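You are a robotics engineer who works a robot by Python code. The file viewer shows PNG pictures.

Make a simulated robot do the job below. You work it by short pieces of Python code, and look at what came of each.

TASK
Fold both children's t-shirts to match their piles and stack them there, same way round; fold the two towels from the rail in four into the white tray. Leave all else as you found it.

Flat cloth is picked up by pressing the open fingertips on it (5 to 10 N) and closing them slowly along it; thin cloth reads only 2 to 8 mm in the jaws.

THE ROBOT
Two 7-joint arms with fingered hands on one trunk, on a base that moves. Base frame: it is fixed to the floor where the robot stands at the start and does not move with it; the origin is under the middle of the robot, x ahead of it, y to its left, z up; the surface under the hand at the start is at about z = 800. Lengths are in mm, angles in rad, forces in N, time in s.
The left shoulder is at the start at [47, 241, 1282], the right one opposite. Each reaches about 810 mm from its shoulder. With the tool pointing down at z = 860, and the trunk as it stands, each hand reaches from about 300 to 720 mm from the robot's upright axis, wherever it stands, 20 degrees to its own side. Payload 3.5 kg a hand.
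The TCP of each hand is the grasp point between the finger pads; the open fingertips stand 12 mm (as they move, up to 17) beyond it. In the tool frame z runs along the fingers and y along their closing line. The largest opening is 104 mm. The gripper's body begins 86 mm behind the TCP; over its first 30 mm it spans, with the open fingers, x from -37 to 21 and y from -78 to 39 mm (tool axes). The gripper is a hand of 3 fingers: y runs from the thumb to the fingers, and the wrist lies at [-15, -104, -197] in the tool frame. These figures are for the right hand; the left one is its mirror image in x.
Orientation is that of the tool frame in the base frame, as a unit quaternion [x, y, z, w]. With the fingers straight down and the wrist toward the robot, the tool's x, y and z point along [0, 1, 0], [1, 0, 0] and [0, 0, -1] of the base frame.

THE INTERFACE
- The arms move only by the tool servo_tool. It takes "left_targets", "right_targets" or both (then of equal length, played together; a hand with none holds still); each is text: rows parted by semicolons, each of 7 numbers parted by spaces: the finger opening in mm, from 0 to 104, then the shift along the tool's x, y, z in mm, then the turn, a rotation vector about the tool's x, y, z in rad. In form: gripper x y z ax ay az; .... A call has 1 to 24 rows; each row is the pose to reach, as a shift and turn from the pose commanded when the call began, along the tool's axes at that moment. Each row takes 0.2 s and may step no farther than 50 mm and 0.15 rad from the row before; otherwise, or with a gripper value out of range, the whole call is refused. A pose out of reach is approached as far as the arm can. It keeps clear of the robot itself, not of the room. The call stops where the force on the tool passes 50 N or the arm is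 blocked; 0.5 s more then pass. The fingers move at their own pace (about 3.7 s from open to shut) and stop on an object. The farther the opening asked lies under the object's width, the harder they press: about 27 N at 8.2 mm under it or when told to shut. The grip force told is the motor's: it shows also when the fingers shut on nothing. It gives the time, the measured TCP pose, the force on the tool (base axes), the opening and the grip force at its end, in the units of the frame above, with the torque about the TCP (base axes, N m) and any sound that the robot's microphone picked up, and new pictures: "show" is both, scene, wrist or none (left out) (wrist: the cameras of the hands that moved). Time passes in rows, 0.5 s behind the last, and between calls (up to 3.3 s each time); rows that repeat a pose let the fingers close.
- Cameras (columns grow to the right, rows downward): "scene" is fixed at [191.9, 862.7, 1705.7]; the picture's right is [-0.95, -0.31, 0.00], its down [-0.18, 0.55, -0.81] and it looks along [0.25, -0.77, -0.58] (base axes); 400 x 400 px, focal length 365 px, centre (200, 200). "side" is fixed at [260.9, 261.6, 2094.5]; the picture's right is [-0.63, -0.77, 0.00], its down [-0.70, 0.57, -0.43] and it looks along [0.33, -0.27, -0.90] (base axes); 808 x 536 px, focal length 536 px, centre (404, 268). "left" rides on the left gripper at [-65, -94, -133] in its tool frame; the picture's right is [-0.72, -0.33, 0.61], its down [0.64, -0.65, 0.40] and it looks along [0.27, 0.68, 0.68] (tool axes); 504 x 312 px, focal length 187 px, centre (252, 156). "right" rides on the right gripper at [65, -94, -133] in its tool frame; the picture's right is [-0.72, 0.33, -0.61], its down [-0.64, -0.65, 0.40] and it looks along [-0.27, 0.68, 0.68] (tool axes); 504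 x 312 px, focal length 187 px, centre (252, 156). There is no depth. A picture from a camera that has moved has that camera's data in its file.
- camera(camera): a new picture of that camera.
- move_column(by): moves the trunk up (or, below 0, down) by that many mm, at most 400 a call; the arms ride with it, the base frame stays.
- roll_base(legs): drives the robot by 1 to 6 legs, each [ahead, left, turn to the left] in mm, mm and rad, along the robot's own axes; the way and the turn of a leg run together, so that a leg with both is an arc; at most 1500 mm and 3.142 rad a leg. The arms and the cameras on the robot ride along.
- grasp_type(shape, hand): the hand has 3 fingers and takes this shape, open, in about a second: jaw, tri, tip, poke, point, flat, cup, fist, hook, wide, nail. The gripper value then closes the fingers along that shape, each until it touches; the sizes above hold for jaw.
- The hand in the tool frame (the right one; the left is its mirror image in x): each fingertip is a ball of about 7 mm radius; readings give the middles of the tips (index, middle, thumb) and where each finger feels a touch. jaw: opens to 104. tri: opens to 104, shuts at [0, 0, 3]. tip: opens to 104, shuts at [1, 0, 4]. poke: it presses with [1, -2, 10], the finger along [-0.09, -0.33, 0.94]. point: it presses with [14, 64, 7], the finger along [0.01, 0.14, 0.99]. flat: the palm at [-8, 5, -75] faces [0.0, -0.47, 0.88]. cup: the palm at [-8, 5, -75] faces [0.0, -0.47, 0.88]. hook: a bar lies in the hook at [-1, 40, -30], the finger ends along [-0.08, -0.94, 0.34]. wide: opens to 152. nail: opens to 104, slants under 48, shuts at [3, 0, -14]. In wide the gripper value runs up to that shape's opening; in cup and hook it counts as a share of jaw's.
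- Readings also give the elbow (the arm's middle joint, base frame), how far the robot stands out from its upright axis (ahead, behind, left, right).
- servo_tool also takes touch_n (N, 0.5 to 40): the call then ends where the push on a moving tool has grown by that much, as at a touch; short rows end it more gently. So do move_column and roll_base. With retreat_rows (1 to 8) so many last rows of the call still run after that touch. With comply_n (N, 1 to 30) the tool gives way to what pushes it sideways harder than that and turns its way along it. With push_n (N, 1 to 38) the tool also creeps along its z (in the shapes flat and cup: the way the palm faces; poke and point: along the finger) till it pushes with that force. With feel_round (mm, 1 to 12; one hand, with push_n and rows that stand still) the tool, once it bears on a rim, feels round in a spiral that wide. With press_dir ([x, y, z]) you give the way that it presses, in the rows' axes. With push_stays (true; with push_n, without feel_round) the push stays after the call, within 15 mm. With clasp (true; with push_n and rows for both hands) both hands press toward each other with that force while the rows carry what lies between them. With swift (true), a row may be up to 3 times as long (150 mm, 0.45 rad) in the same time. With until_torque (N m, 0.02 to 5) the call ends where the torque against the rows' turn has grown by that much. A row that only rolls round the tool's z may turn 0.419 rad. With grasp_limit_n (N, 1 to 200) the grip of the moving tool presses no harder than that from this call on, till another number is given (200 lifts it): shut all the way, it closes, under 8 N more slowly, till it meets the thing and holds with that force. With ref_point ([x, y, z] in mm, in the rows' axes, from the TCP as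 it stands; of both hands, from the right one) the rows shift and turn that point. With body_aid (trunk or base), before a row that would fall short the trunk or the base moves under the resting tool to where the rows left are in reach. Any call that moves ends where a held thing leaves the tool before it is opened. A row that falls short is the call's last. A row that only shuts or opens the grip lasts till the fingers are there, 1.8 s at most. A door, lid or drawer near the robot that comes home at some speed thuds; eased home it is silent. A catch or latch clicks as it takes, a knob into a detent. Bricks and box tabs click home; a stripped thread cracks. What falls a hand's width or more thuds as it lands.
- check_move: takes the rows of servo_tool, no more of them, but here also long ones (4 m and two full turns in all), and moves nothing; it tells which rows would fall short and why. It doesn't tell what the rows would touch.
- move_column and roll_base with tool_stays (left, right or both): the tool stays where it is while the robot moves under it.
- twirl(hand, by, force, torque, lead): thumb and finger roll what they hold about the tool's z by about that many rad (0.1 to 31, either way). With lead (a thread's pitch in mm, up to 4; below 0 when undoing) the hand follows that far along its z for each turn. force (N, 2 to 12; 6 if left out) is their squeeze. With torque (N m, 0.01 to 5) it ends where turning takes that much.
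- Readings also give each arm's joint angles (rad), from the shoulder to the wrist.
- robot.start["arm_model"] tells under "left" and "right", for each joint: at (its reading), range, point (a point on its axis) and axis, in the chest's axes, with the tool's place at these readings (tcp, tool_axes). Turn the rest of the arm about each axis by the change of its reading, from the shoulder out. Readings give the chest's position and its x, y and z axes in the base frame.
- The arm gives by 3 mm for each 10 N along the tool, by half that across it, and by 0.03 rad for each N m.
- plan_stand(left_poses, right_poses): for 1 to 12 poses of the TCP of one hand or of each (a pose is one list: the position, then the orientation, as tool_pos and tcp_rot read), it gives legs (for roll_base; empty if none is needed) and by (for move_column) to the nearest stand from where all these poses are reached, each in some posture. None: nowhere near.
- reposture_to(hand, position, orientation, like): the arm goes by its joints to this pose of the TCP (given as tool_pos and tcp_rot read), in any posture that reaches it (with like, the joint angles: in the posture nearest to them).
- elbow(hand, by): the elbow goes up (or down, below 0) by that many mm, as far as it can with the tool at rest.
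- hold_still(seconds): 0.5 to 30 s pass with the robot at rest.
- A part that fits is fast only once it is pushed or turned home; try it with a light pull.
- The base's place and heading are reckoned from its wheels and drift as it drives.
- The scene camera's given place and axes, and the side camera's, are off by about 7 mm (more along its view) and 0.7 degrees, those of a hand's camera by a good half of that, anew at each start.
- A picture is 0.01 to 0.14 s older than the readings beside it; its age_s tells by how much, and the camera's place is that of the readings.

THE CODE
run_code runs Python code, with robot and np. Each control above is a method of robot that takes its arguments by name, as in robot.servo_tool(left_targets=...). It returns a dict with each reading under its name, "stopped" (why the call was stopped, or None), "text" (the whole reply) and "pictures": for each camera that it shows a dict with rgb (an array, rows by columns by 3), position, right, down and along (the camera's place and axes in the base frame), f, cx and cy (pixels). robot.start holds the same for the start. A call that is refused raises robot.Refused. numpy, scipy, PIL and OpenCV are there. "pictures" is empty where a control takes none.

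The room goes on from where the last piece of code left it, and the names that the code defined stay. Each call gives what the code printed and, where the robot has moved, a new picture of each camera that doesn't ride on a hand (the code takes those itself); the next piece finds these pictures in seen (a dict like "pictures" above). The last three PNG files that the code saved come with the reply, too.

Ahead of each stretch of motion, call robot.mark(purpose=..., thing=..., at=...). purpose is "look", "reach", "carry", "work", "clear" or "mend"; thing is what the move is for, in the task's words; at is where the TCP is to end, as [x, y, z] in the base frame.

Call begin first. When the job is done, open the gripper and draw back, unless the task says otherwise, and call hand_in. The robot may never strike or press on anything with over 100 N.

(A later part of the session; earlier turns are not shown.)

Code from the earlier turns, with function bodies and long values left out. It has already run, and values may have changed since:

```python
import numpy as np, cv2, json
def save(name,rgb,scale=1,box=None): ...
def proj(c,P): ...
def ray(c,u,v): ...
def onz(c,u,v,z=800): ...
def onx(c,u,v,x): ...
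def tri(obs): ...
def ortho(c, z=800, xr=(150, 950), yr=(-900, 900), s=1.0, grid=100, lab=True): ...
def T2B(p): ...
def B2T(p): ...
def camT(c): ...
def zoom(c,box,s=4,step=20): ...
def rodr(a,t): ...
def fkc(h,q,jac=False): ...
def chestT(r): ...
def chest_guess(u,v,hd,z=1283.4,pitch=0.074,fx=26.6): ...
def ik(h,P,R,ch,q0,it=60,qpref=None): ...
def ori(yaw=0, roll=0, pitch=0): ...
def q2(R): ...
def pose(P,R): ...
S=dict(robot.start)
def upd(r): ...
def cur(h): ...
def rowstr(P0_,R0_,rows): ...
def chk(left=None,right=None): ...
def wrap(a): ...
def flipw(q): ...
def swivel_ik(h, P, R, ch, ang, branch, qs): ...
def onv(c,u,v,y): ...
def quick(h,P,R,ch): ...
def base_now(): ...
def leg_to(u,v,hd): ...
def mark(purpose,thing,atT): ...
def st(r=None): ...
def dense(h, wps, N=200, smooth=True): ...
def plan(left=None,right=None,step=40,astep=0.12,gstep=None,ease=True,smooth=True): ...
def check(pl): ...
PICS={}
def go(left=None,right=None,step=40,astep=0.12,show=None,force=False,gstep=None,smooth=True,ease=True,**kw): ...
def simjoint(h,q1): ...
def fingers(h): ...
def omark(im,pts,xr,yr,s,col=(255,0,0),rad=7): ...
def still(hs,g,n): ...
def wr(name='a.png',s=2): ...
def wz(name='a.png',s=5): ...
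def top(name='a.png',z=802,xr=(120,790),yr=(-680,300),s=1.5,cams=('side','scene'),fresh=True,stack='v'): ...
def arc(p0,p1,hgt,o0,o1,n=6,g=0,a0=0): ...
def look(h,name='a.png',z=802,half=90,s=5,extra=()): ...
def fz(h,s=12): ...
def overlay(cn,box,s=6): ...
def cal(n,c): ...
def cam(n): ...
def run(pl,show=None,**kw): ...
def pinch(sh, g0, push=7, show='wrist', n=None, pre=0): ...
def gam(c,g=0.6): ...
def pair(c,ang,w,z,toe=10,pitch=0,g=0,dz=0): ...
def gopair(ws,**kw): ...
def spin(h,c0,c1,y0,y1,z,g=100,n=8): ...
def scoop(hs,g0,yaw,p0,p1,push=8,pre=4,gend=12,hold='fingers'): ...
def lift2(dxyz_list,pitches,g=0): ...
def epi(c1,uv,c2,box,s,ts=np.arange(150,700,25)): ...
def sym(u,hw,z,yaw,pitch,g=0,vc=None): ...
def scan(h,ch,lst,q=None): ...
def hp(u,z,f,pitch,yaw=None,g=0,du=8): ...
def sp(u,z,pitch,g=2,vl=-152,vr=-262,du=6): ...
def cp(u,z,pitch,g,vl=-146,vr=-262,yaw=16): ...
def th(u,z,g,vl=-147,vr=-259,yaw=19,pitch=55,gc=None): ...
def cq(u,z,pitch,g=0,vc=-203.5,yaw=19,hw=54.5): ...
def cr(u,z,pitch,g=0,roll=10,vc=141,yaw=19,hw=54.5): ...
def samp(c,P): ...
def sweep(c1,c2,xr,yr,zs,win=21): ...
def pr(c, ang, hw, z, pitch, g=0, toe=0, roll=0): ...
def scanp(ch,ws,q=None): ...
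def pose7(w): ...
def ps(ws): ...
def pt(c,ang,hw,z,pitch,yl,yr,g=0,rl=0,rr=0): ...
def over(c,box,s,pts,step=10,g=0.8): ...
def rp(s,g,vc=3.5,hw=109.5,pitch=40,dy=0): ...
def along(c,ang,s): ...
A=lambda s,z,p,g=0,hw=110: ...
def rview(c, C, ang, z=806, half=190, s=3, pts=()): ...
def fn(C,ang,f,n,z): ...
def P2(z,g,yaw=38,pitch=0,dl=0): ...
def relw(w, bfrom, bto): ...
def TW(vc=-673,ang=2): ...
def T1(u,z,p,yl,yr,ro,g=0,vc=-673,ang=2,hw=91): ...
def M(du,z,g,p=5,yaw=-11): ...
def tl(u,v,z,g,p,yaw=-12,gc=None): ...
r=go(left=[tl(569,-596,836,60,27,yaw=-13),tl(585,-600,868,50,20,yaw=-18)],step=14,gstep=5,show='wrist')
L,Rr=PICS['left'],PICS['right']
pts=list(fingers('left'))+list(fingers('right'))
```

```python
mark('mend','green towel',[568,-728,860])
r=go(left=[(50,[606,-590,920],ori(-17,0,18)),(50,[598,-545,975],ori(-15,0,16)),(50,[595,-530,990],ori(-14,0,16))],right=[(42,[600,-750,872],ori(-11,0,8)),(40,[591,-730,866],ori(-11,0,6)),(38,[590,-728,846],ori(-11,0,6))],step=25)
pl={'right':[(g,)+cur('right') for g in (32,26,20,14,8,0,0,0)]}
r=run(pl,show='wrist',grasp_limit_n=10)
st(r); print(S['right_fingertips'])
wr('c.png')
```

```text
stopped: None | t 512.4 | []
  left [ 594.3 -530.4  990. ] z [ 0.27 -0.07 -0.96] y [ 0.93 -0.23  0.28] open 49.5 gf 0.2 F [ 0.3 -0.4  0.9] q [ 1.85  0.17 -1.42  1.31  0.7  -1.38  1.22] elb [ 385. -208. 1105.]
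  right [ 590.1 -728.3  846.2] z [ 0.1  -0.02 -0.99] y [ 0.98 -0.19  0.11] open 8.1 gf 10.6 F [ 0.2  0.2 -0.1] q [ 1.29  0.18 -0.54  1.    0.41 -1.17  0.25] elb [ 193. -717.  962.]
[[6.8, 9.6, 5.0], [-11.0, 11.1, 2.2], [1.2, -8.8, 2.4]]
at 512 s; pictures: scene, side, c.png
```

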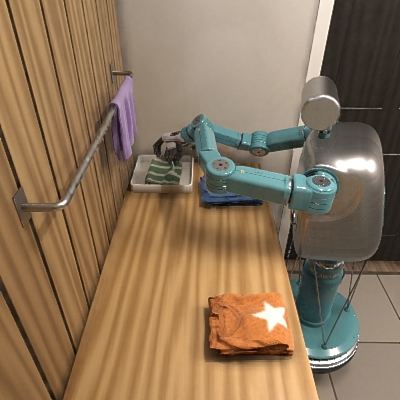

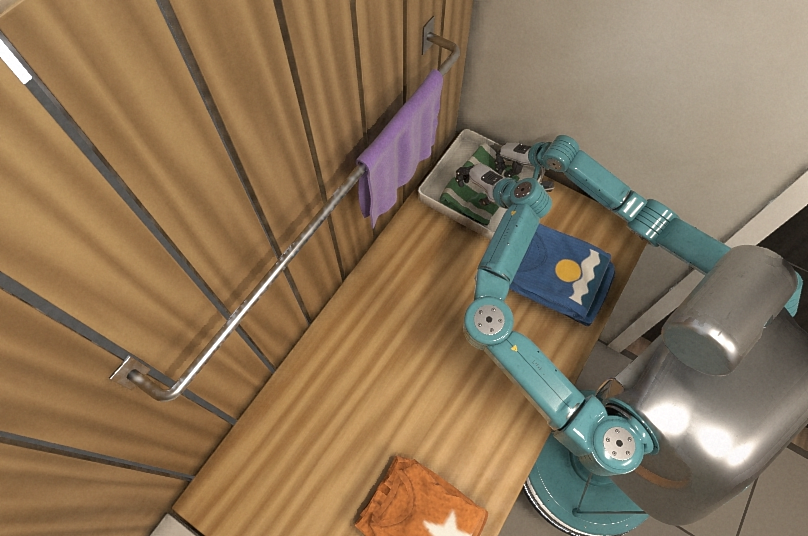

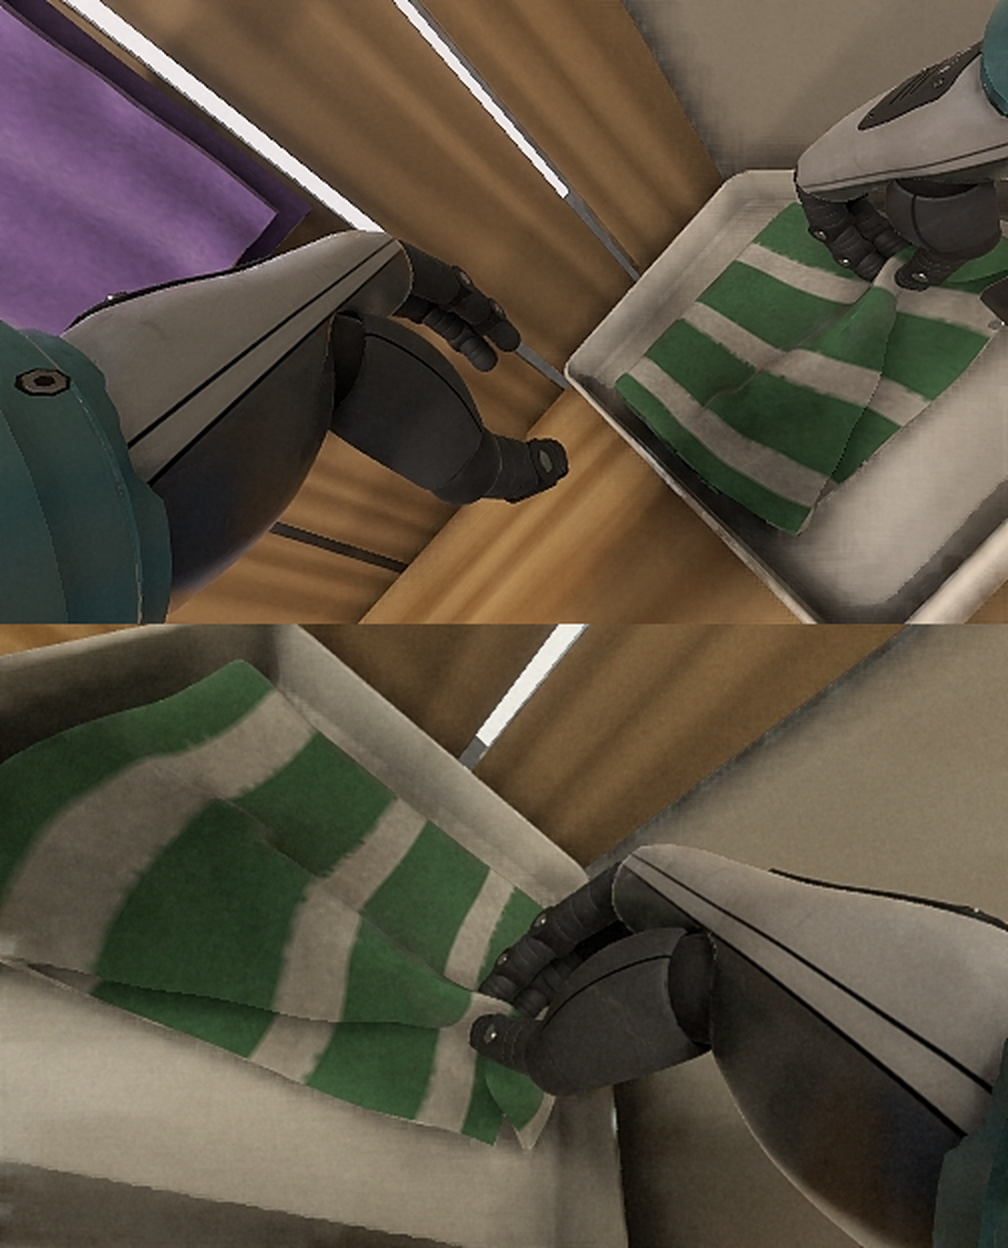

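```python
r=go(right=[(0,[584,-728,860],ori(-11,0,6)),(0,[565,-728,862],ori(-11,0,8))],step=9,show='wrist')
wr('b.png',1.5)
r=go(right=[(16,[563,-728,863],ori(-11,0,8)),(36,[562,-728,872],ori(-11,0,8)),(50,[572,-728,940],ori(-13,0,12))],step=22,gstep=5.5,show='wrist')
st(r)
L,Rr=PICS['left'],PICS['right']
save('a.png',np.hstack([rview(gam(c,.6),(610,-670),0,z=822,half=150,s=2.6) for c in(L,Rr)]))
wr('c.png')
```

```text
stopped: None | t 516.6 | []
  left [ 594.4 -530.3  989.9] z [ 0.27 -0.07 -0.96] y [ 0.93 -0.23  0.28] open 49.5 gf 0.0 F [ 0.2 -0.5  0.8] q [ 1.85  0.17 -1.42  1.31  0.7  -1.38  1.22] elb [ 385. -208. 1105.]
  right [ 572.4 -727.4  939.9] z [ 0.2  -0.04 -0.98] y [ 0.96 -0.21  0.21] open 49.5 gf 0.1 F [-0.1  0.3 -0.5] q [ 1.32  0.24 -0.5   1.29  0.39 -1.37  0.33] elb [ 188. -735.  971.]
at 517 s; pictures: scene, side, b.png, a.png, c.png
```

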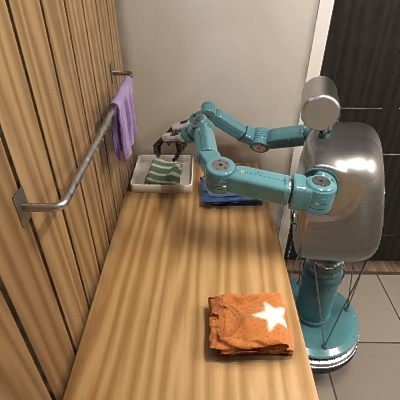

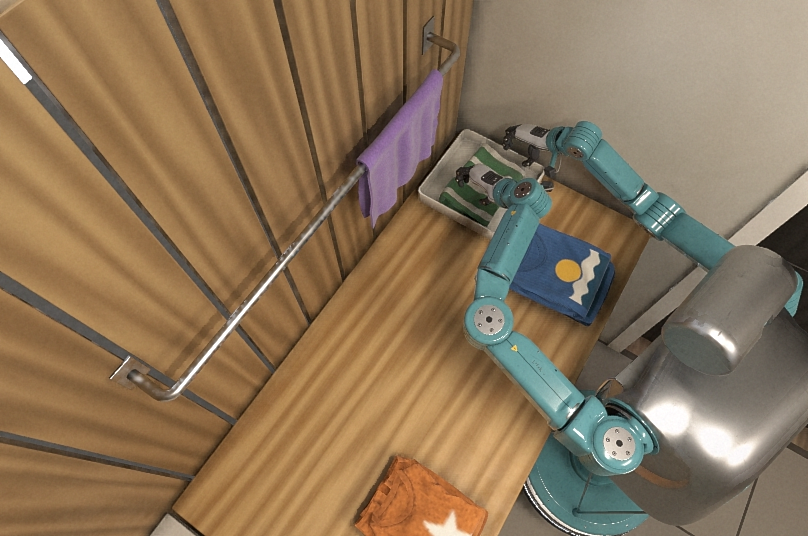

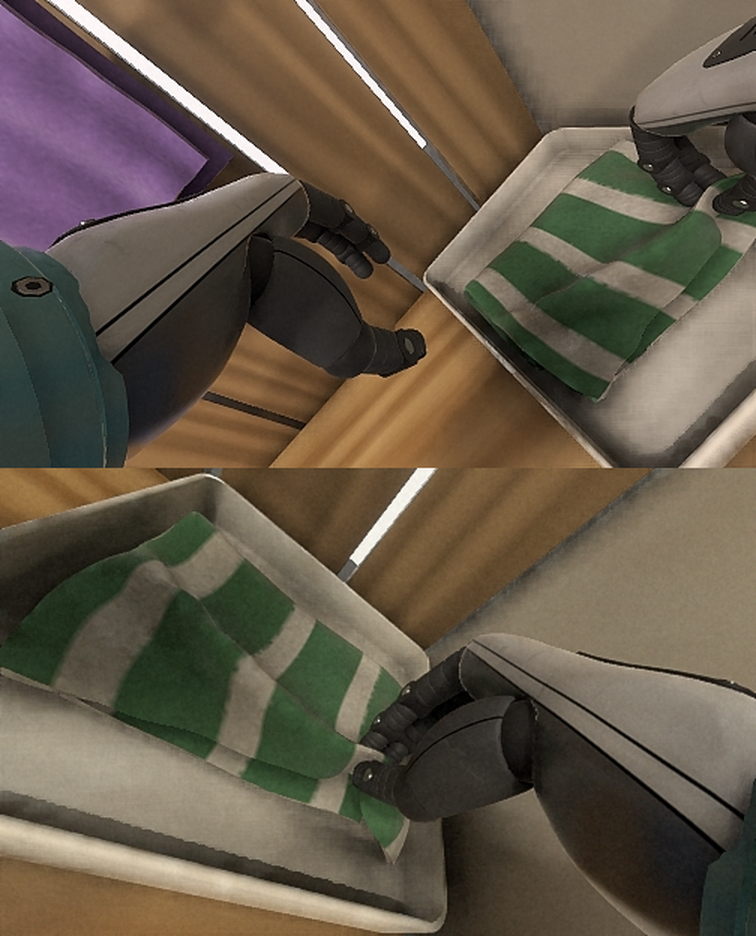

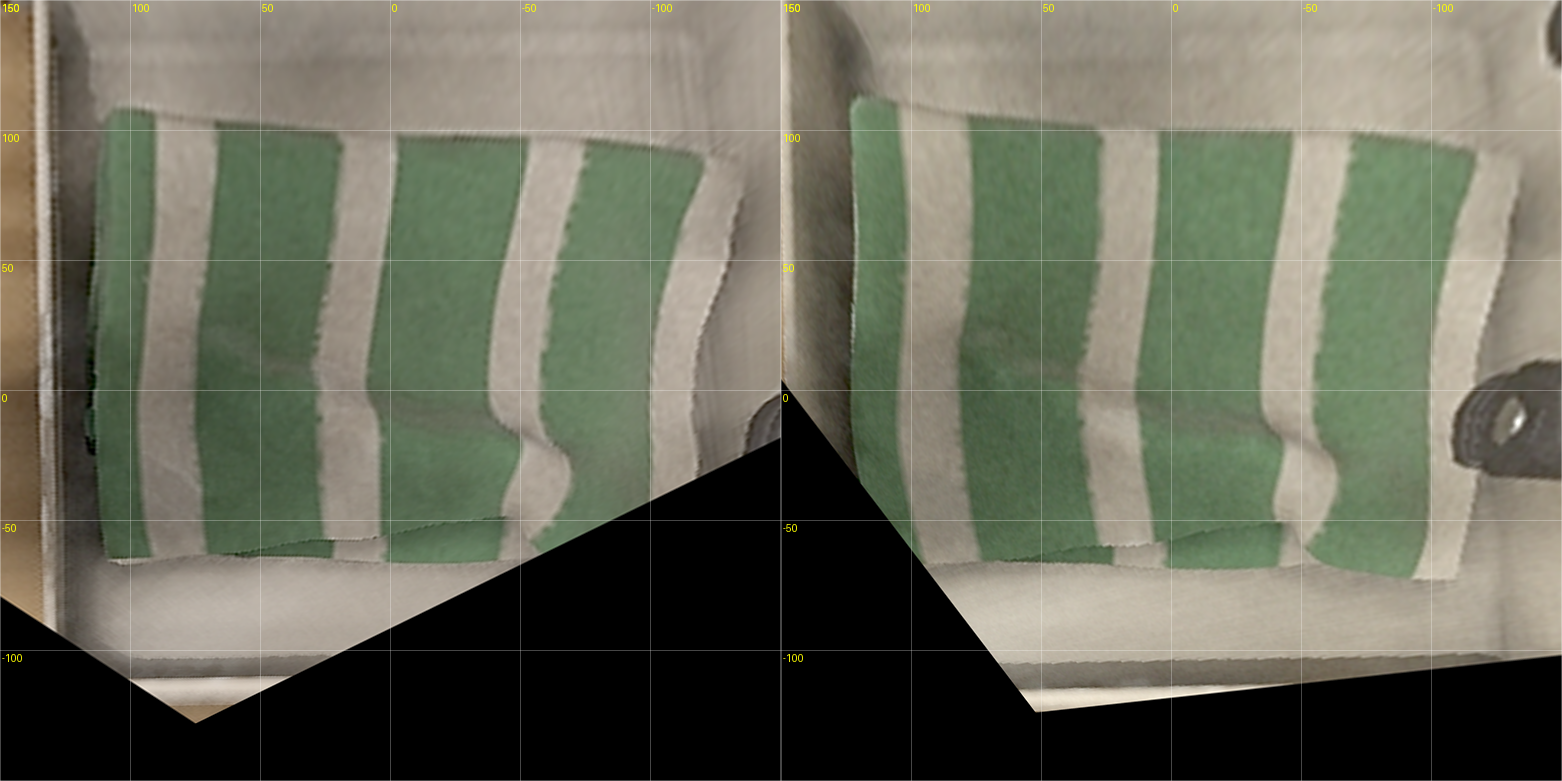

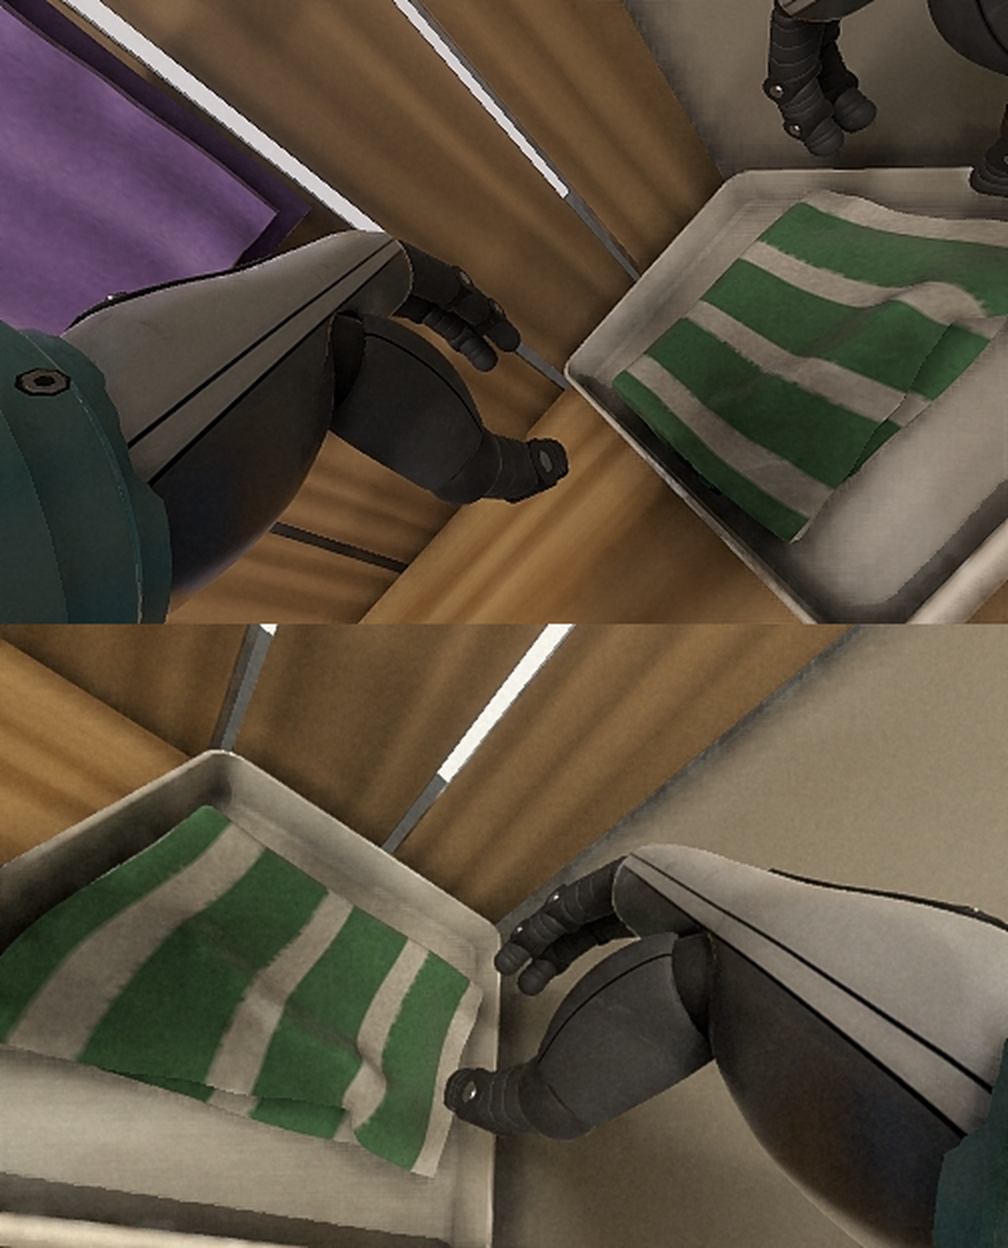

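```python
def camd(wl,wr_):
    a=np.array(wl[1],float)+wl[2]@np.array([-65,-94,-133]); b=np.array(wr_[1],float)+wr_[2]@np.array([65,-94,-133]); return np.linalg.norm(a-b).round()
wl=[(40,[585,-560,920],ori(-13,0,12)),(30,[571,-592,850],ori(-12,0,9)),(30,[571,-592,827],ori(-12,0,9))]
wr_=[(52,[575,-745,935],ori(-9,0,14)),(54,[580,-755,925],ori(-6,0,16)),(54,[580,-757,920],ori(-6,0,16))]
print([camd(a,b) for a,b in zip(wl,wr_)])
mark('mend','green towel',[571,-592,827])
r=go(left=wl,right=wr_,step=25,show='wrist')
st(r); print(fingers('left').round(1))
L,Rr=PICS['left'],PICS['right']
pts=list(fingers('left'))
save('a.png',np.hstack([rview(gam(c,.6),(610,-670),0,z=818,half=150,s=2.6,pts=pts) for c in(L,Rr)]))
```

```text
[np.float64(67.0), np.float64(77.0), np.float64(92.0)]
stopped: None | t 518.9 | []
  left [ 571.5 -591.7  828.3] z [ 0.16 -0.03 -0.99] y [ 0.97 -0.21  0.16] open 27.6 gf 0.1 F [-0.   0.3  2.6] q [ 1.61 -0.11 -1.53  0.91  0.6  -1.2   1.3 ] elb [ 350. -286. 1031.]
  right [ 579.3 -757.5  920.1] z [ 0.27 -0.03 -0.96] y [ 0.96 -0.11  0.28] open 53.1 gf 0.0 F [ 0.   0.4 -0.1] q [ 1.27  0.32 -0.48  1.25  0.51 -1.19  0.17] elb [ 171. -754.  961.]
[[ 591.3 -602.8  828. ]
 [ 595.5 -585.9  827.6]
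 [ 552.  -587.5  822.2]]
at 519 s; pictures: scene, side, a.png
```

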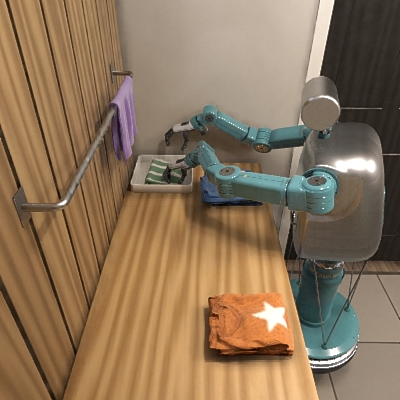

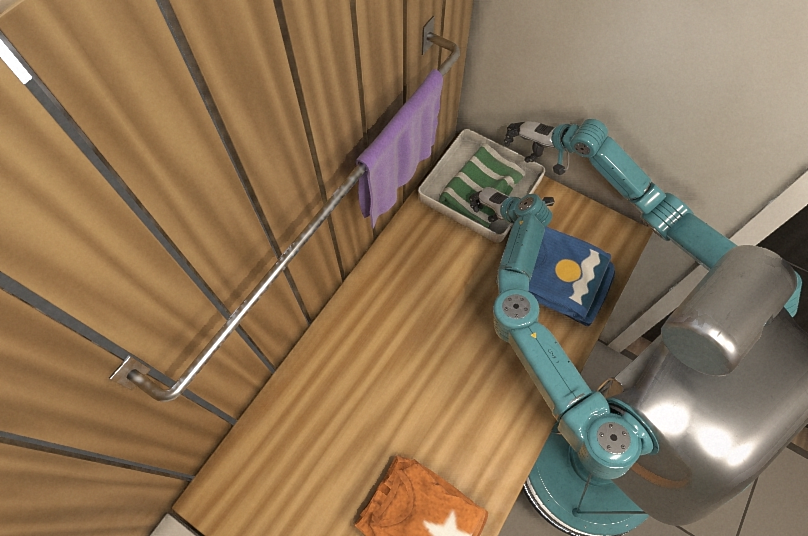

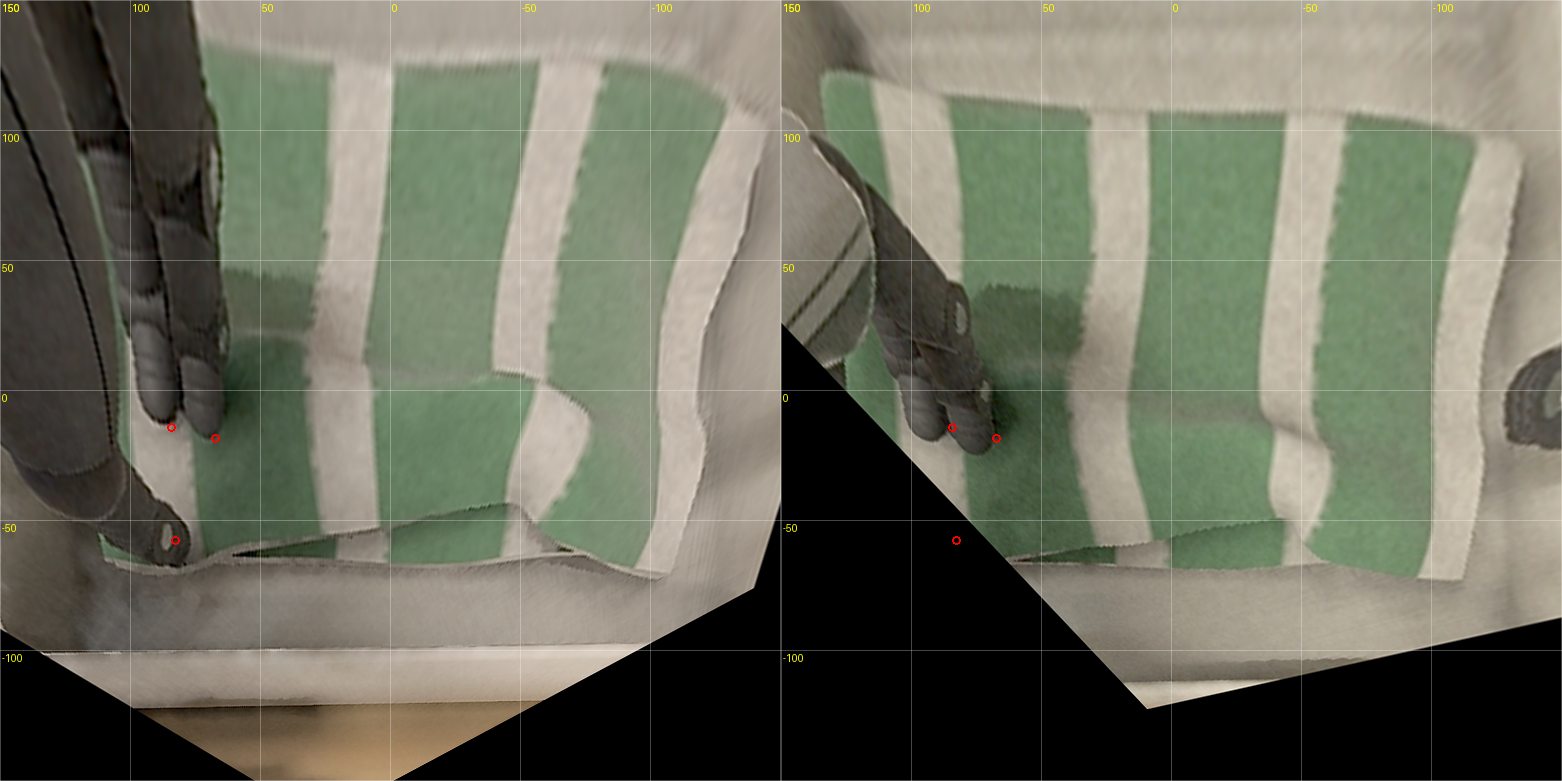

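```python
P,R=cur('left'); n=6; k=12
rows=[(29,P,R)]*3+[(29*(1-i/n),P+np.array([R[0,1],R[1,1],0])*k*i/n,R) for i in range(1,n+1)]; rows+=[rows[-1]]*2
r=run({'left':rows},push_n=8,grasp_limit_n=14)
st(r); print(S['left_fingertips'])
r=go(left=[(0,[585,-594,848],ori(-12,0,9)),(0,[592,-593,872],ori(-12,0,11))],step=10,show='wrist')
st(r); print(S['left_fingertips'])
wr('c.png')
```

```text
stopped: None | t 521.7 | []
  left [ 583.4 -594.6  824.7] z [ 0.16 -0.04 -0.99] y [ 0.96 -0.21  0.16] open 12.3 gf 15.0 F [-0.9 -0.3  7.3] q [ 1.6  -0.15 -1.52  0.79  0.61 -1.14  1.25] elb [ 343. -297. 1030.]
  right [ 578.9 -757.3  920.3] z [ 0.27 -0.03 -0.96] y [ 0.96 -0.11  0.28] open 53.1 gf 0.0 F [ 0.   0.4 -0.1] q [ 1.27  0.32 -0.48  1.25  0.51 -1.19  0.17] elb [ 171. -754.  961.]
[[-4.8, 11.5, 3.1], [10.4, 9.6, 2.4], [-1.0, -4.9, -0.1]]
stopped: None | t 523.2 | []
  left [ 592.  -593.2  868.6] z [ 0.18 -0.03 -0.98] y [ 0.96 -0.2   0.18] open 8.5 gf 13.9 F [-0.1 -0.1  0.5] q [ 1.67 -0.14 -1.47  0.82  0.62 -1.2   1.22] elb [ 349. -294. 1050.]
  right [ 579.4 -757.5  920.1] z [ 0.27 -0.03 -0.96] y [ 0.96 -0.11  0.28] open 53.1 gf 0.0 F [0.1 0.2 0.1] q [ 1.27  0.32 -0.48  1.25  0.51 -1.19  0.17] elb [ 171. -754.  961.]
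[[-6.4, 10.3, 3.1], [11.1, 9.2, 3.1], [-1.1, -6.6, 1.3]]
at 523 s; pictures: scene, side, c.png
```

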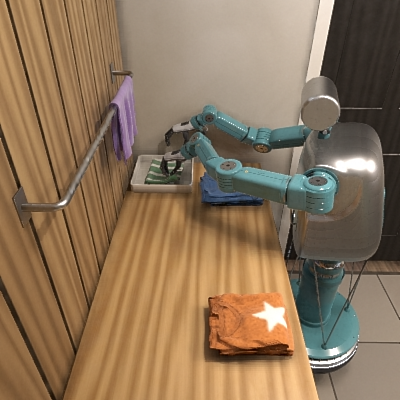

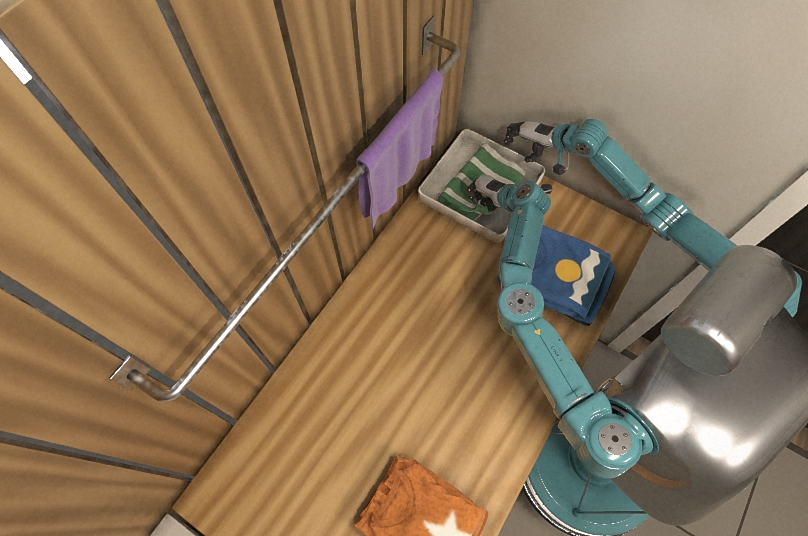

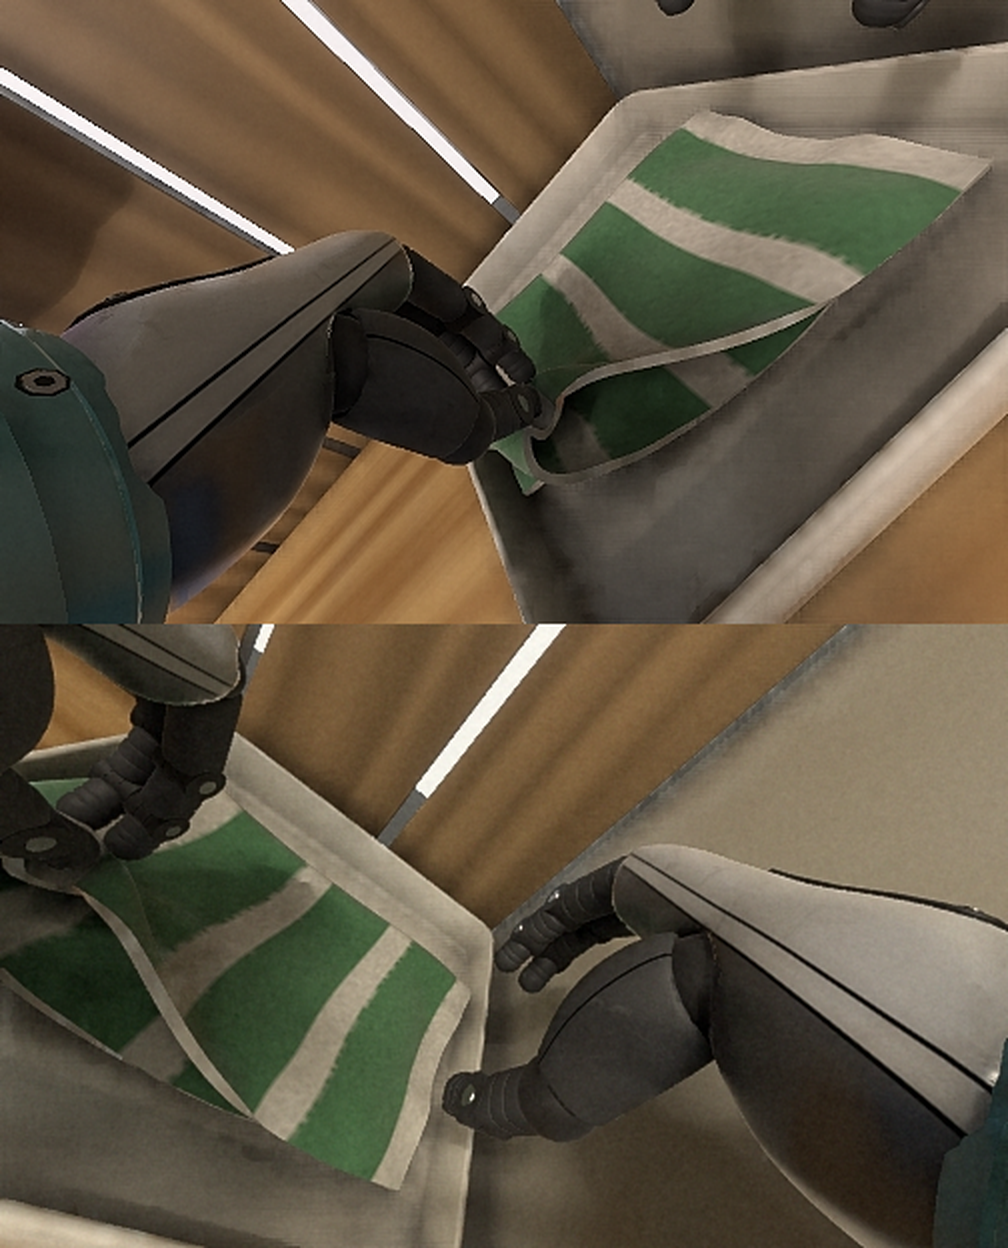

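```python
mark('mend','green towel',[600,-590,828])
r=go(left=[(0,[612,-591,876],ori(-14,0,14)),(0,[634,-589,872],ori(-16,0,18))],step=10,show='wrist')
st(r); print(S['left_fingertips'])
L,Rr=PICS['left'],PICS['right']
pts=list(fingers('left'))
save('a.png',np.hstack([rview(gam(c,.6),(610,-670),0,z=815,half=150,s=2.6,pts=pts) for c in(L,Rr)]))
for n in ['side','scene']: cam(n)
save('b.png',np.hstack([over(PICS['side'],(410,100,580,260),4.5,[],20),over(PICS['scene'],(120,110,210,200),8,[],20)]))
wr('c.png')
```

```text
stopped: None | t 524.9 | []
  left [ 635.  -588.7  872. ] z [ 0.3  -0.09 -0.95] y [ 0.91 -0.27  0.31] open 5.0 gf 14.0 F [ 0.  -0.3  1.2] q [ 1.65 -0.09 -1.49  0.79  0.53 -1.01  1.19] elb [ 356. -281. 1044.]
  right [ 579.4 -757.5  920. ] z [ 0.27 -0.03 -0.96] y [ 0.96 -0.11  0.28] open 53.1 gf 0.0 F [-0.   0.3 -0.1] q [ 1.27  0.32 -0.48  1.25  0.51 -1.19  0.17] elb [ 171. -754.  961.]
[[-7.0, 9.5, 4.7], [10.7, 8.0, 2.8], [-2.2, -5.6, 1.1]]
at 525 s; pictures: scene, side, a.png, b.png, c.png
```

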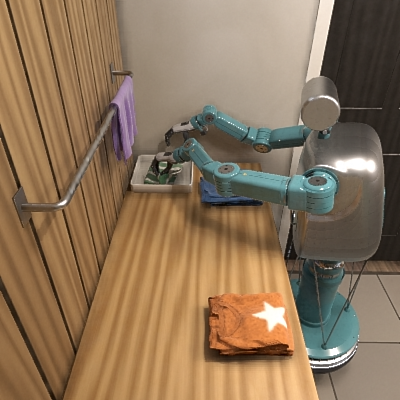

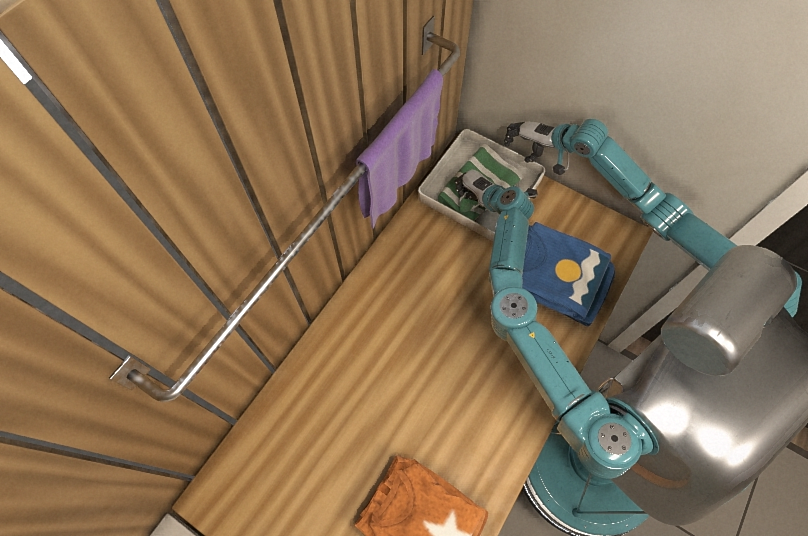

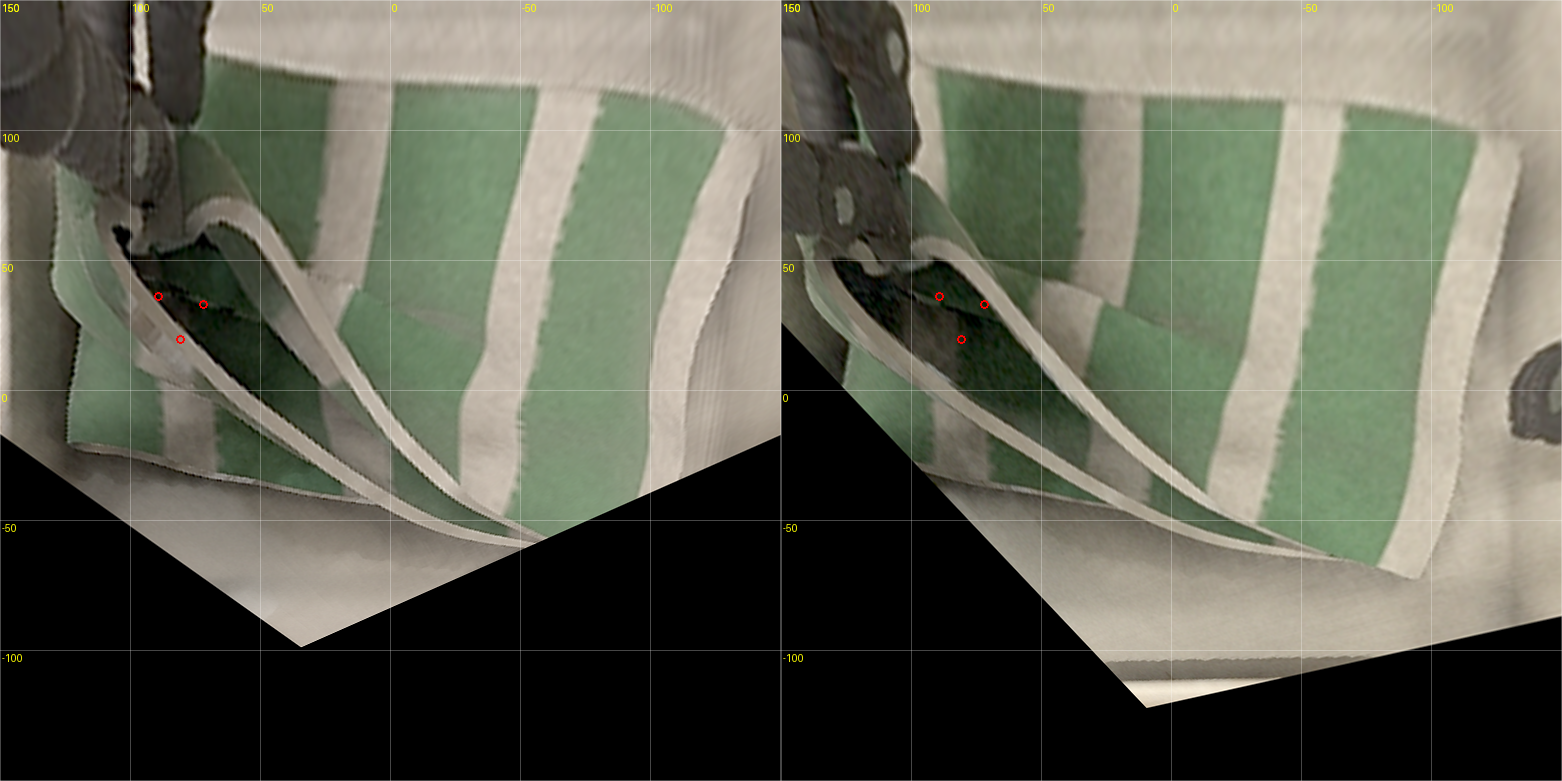

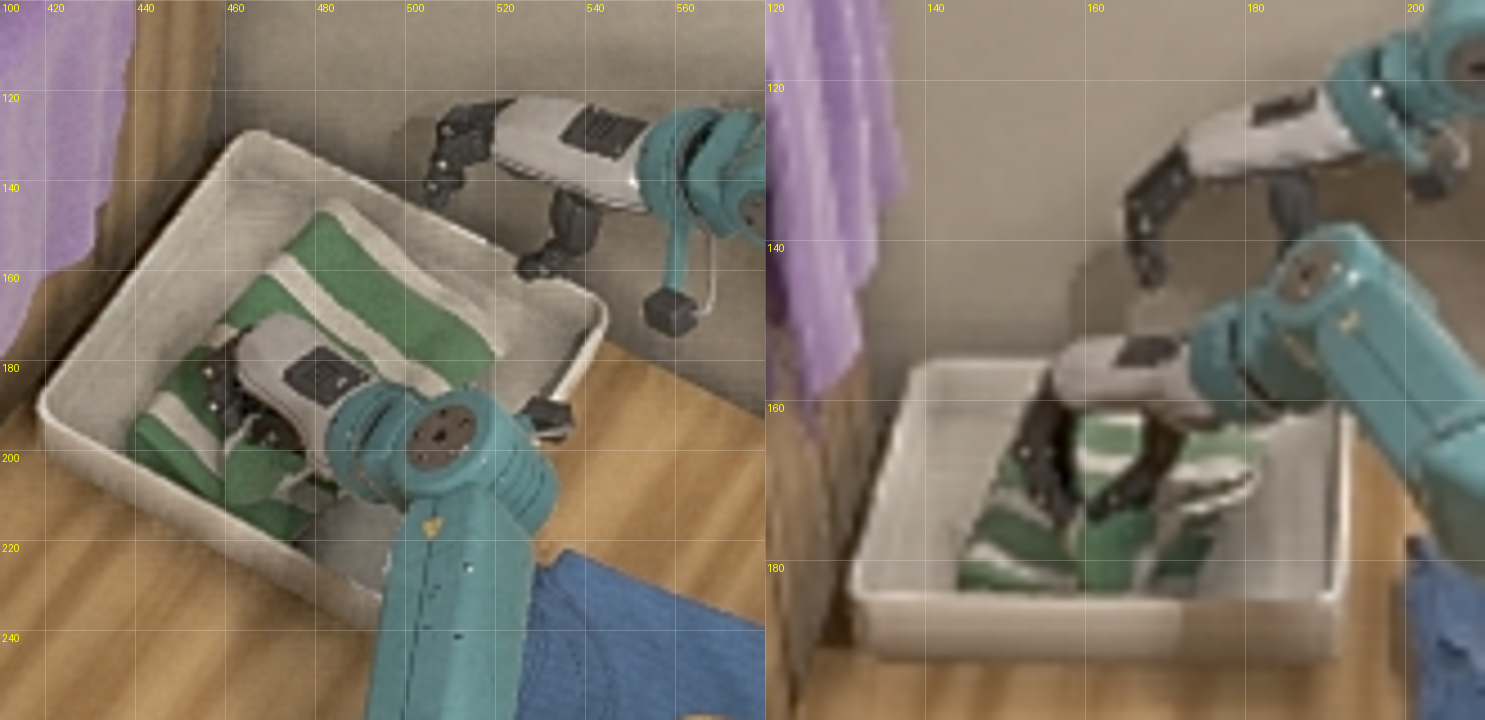

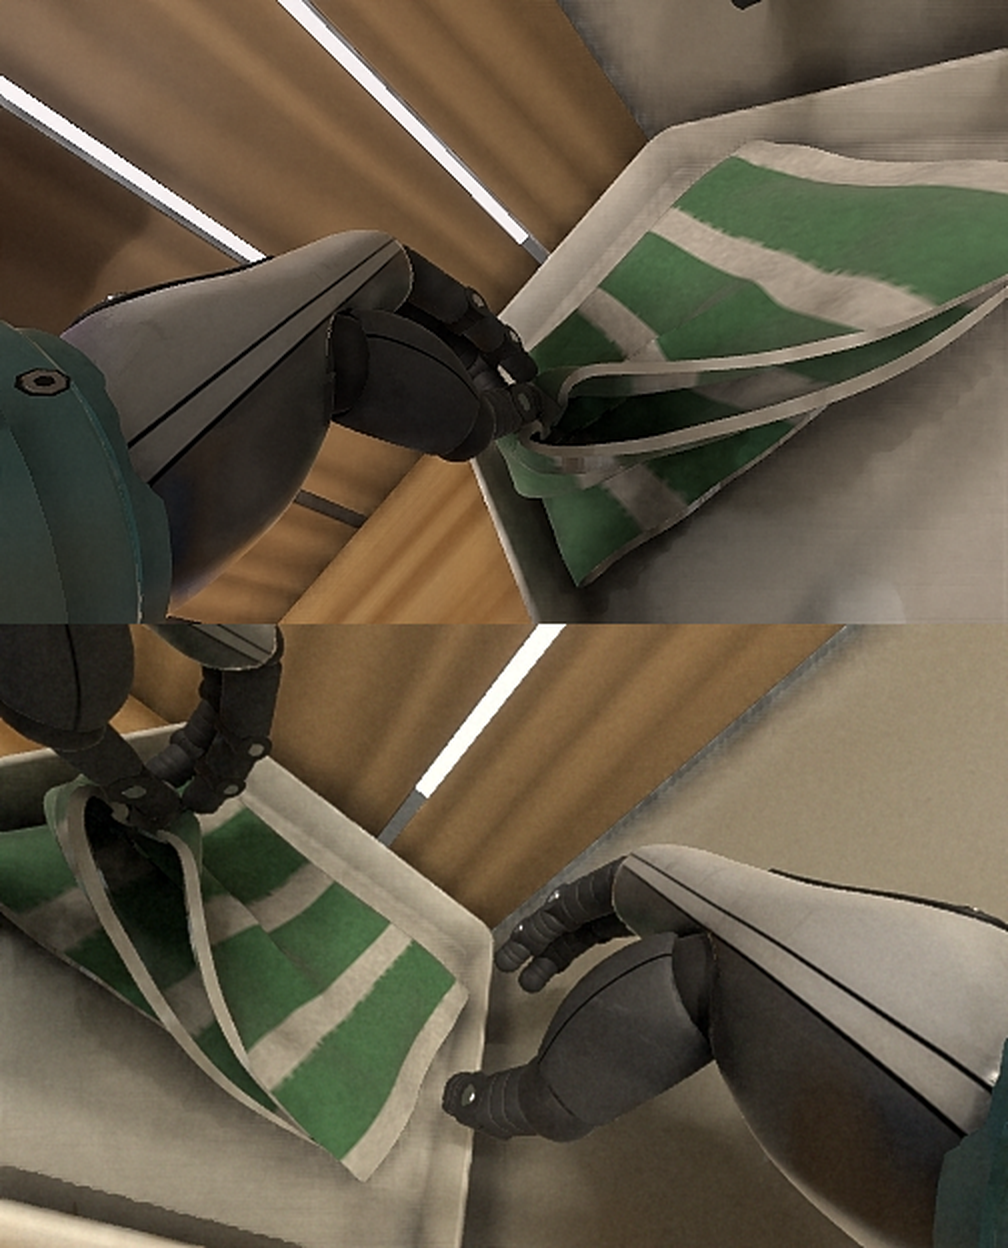

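```python
save('a.png',np.hstack([zoom(gam(L,.6),(344,110,504,230),6,10),zoom(gam(Rr,.6),(70,170,210,290),6,10)]))
```

```text
at 525 s; pictures: a.png
```

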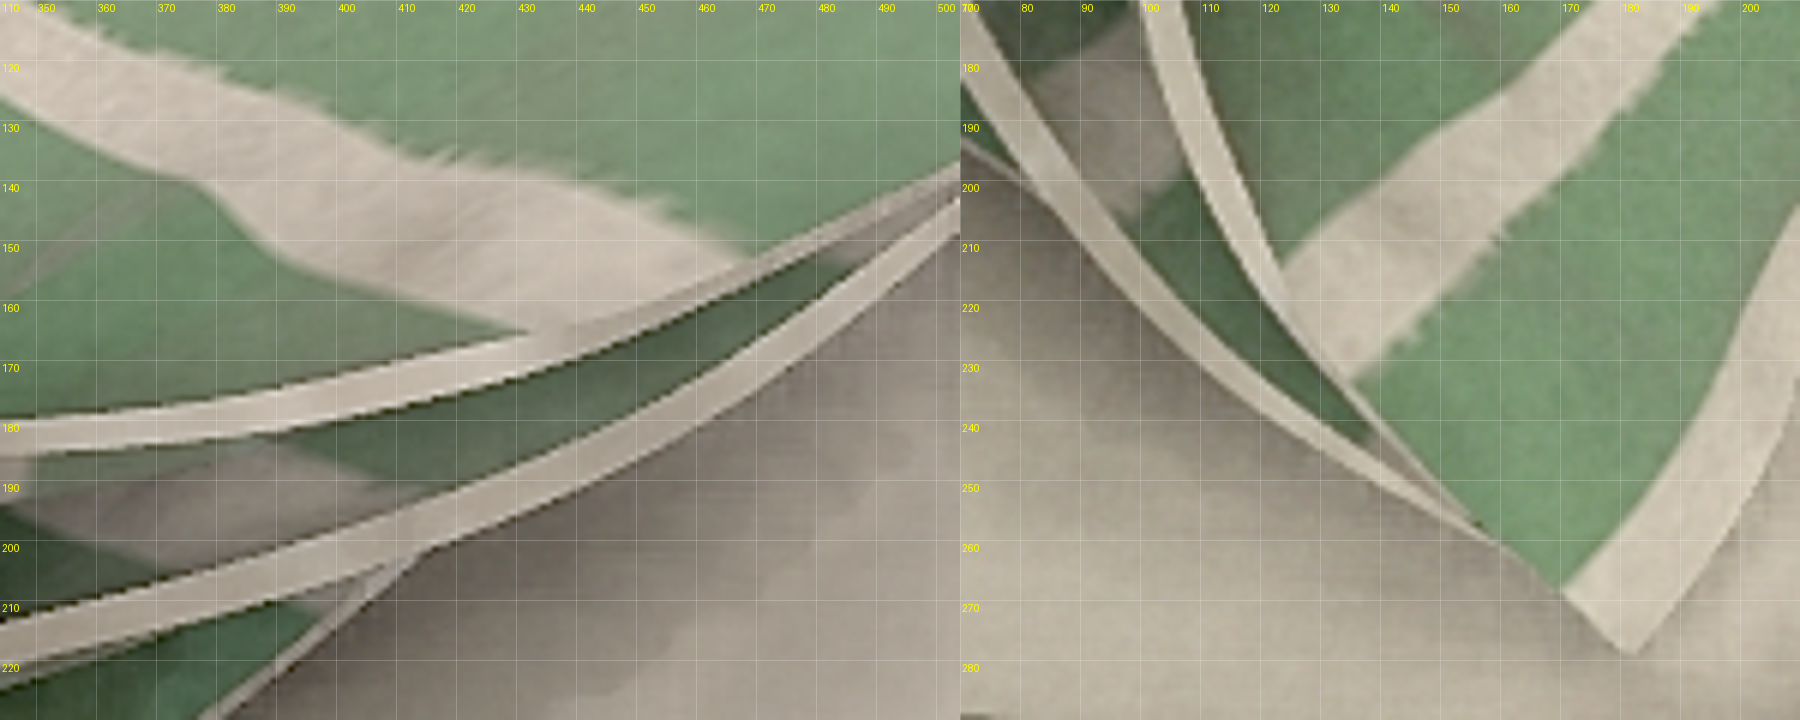

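```python
print('outer stripe L',tri([(L,433,165),(Rr,123.5,216)]))
print('outer stripe R',tri([(L,469,152.5),(Rr,135.5,233.5)]))
print('inner stripe2 R',tri([(L,415,192),(Rr,97,207)]))
print('inner stripe3 L',tri([(L,486,153.5),(Rr,138,245)]))
print('bottom edge stripe2 L',tri([(L,397,212),(Rr,66,190)]))
print('corner',onz(Rr,182,279,820))
```

```text
outer stripe L (array([ 557.9, -683.2,  840.7]), array([1.9, 1.9]))
outer stripe R (array([ 550.8, -700.2,  835.8]), array([1.6, 1.6]))
inner stripe2 R (array([ 555.6, -662.5,  840. ]), array([1.9, 1.9]))
inner stripe3 L (array([ 548.5, -709. ,  824.4]), array([2., 2.]))
bottom edge stripe2 L (array([ 547.2, -641.5,  858.3]), array([1.3, 1.3]))
corner [ 535.73 -762.6   820.  ]
at 525 s; pictures: none, as the robot has not moved
```

```python
def tr(u,v,z,g,p,yaw=-6,gc=None):
    R=ori(yaw,0,p); return (g if gc is None else gc,np.array([u,v,z])-R@np.array([0.5,-(g/2+7.3),2.3]),R)
W=[tr(536,-722,870,54,18),tr(535,-716,835,54,18),tr(536,-716,815,54,18)]
cl=(0,)+cur('left'); print([camd(cl,w) for w in W]); scan('right',chestT(S),[(W[-1][1].round(),(-6,0,18))])
mark('mend','green towel',[575,-716,830])
r=go(right=W[:2],step=22)
r=go(right=[W[2],tr(556,-716,815,54,19),tr(568,-716,822,52,21)],step=5,touch_n=6,ease=False,show='wrist')
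st(r); print(fingers('right').round(1))
wr('c.png')
```

```text
[np.float64(59.0), np.float64(60.0), np.float64(70.0)]
   right [ 568. -720.  828.] (-6, 0, 18) [ 1.06  0.34 -0.58  1.35  0.41 -1.    0.31] err 0.0 0.0 elb [ 139. -747.  909.] d 488
stopped: None | t 529.1 | []
  left [ 635.  -588.7  872. ] z [ 0.3  -0.09 -0.95] y [ 0.91 -0.27  0.31] open 5.0 gf 14.6 F [ 0.1 -0.3  1.2] q [ 1.65 -0.09 -1.49  0.79  0.53 -1.01  1.19] elb [ 356. -281. 1044.]
  right [ 598.1 -720.   836.6] z [ 0.36 -0.04 -0.93] y [ 0.93 -0.1   0.36] open 52.6 gf 0.1 F [-0.4  0.4  0. ] q [ 1.1   0.25 -0.52  1.22  0.37 -0.91  0.23] elb [ 158. -726.  915.]
[[ 631.1 -717.1  844.8]
 [ 629.6 -735.1  844.4]
 [ 567.  -716.6  822.1]]
at 529 s; pictures: scene, side, c.png
```

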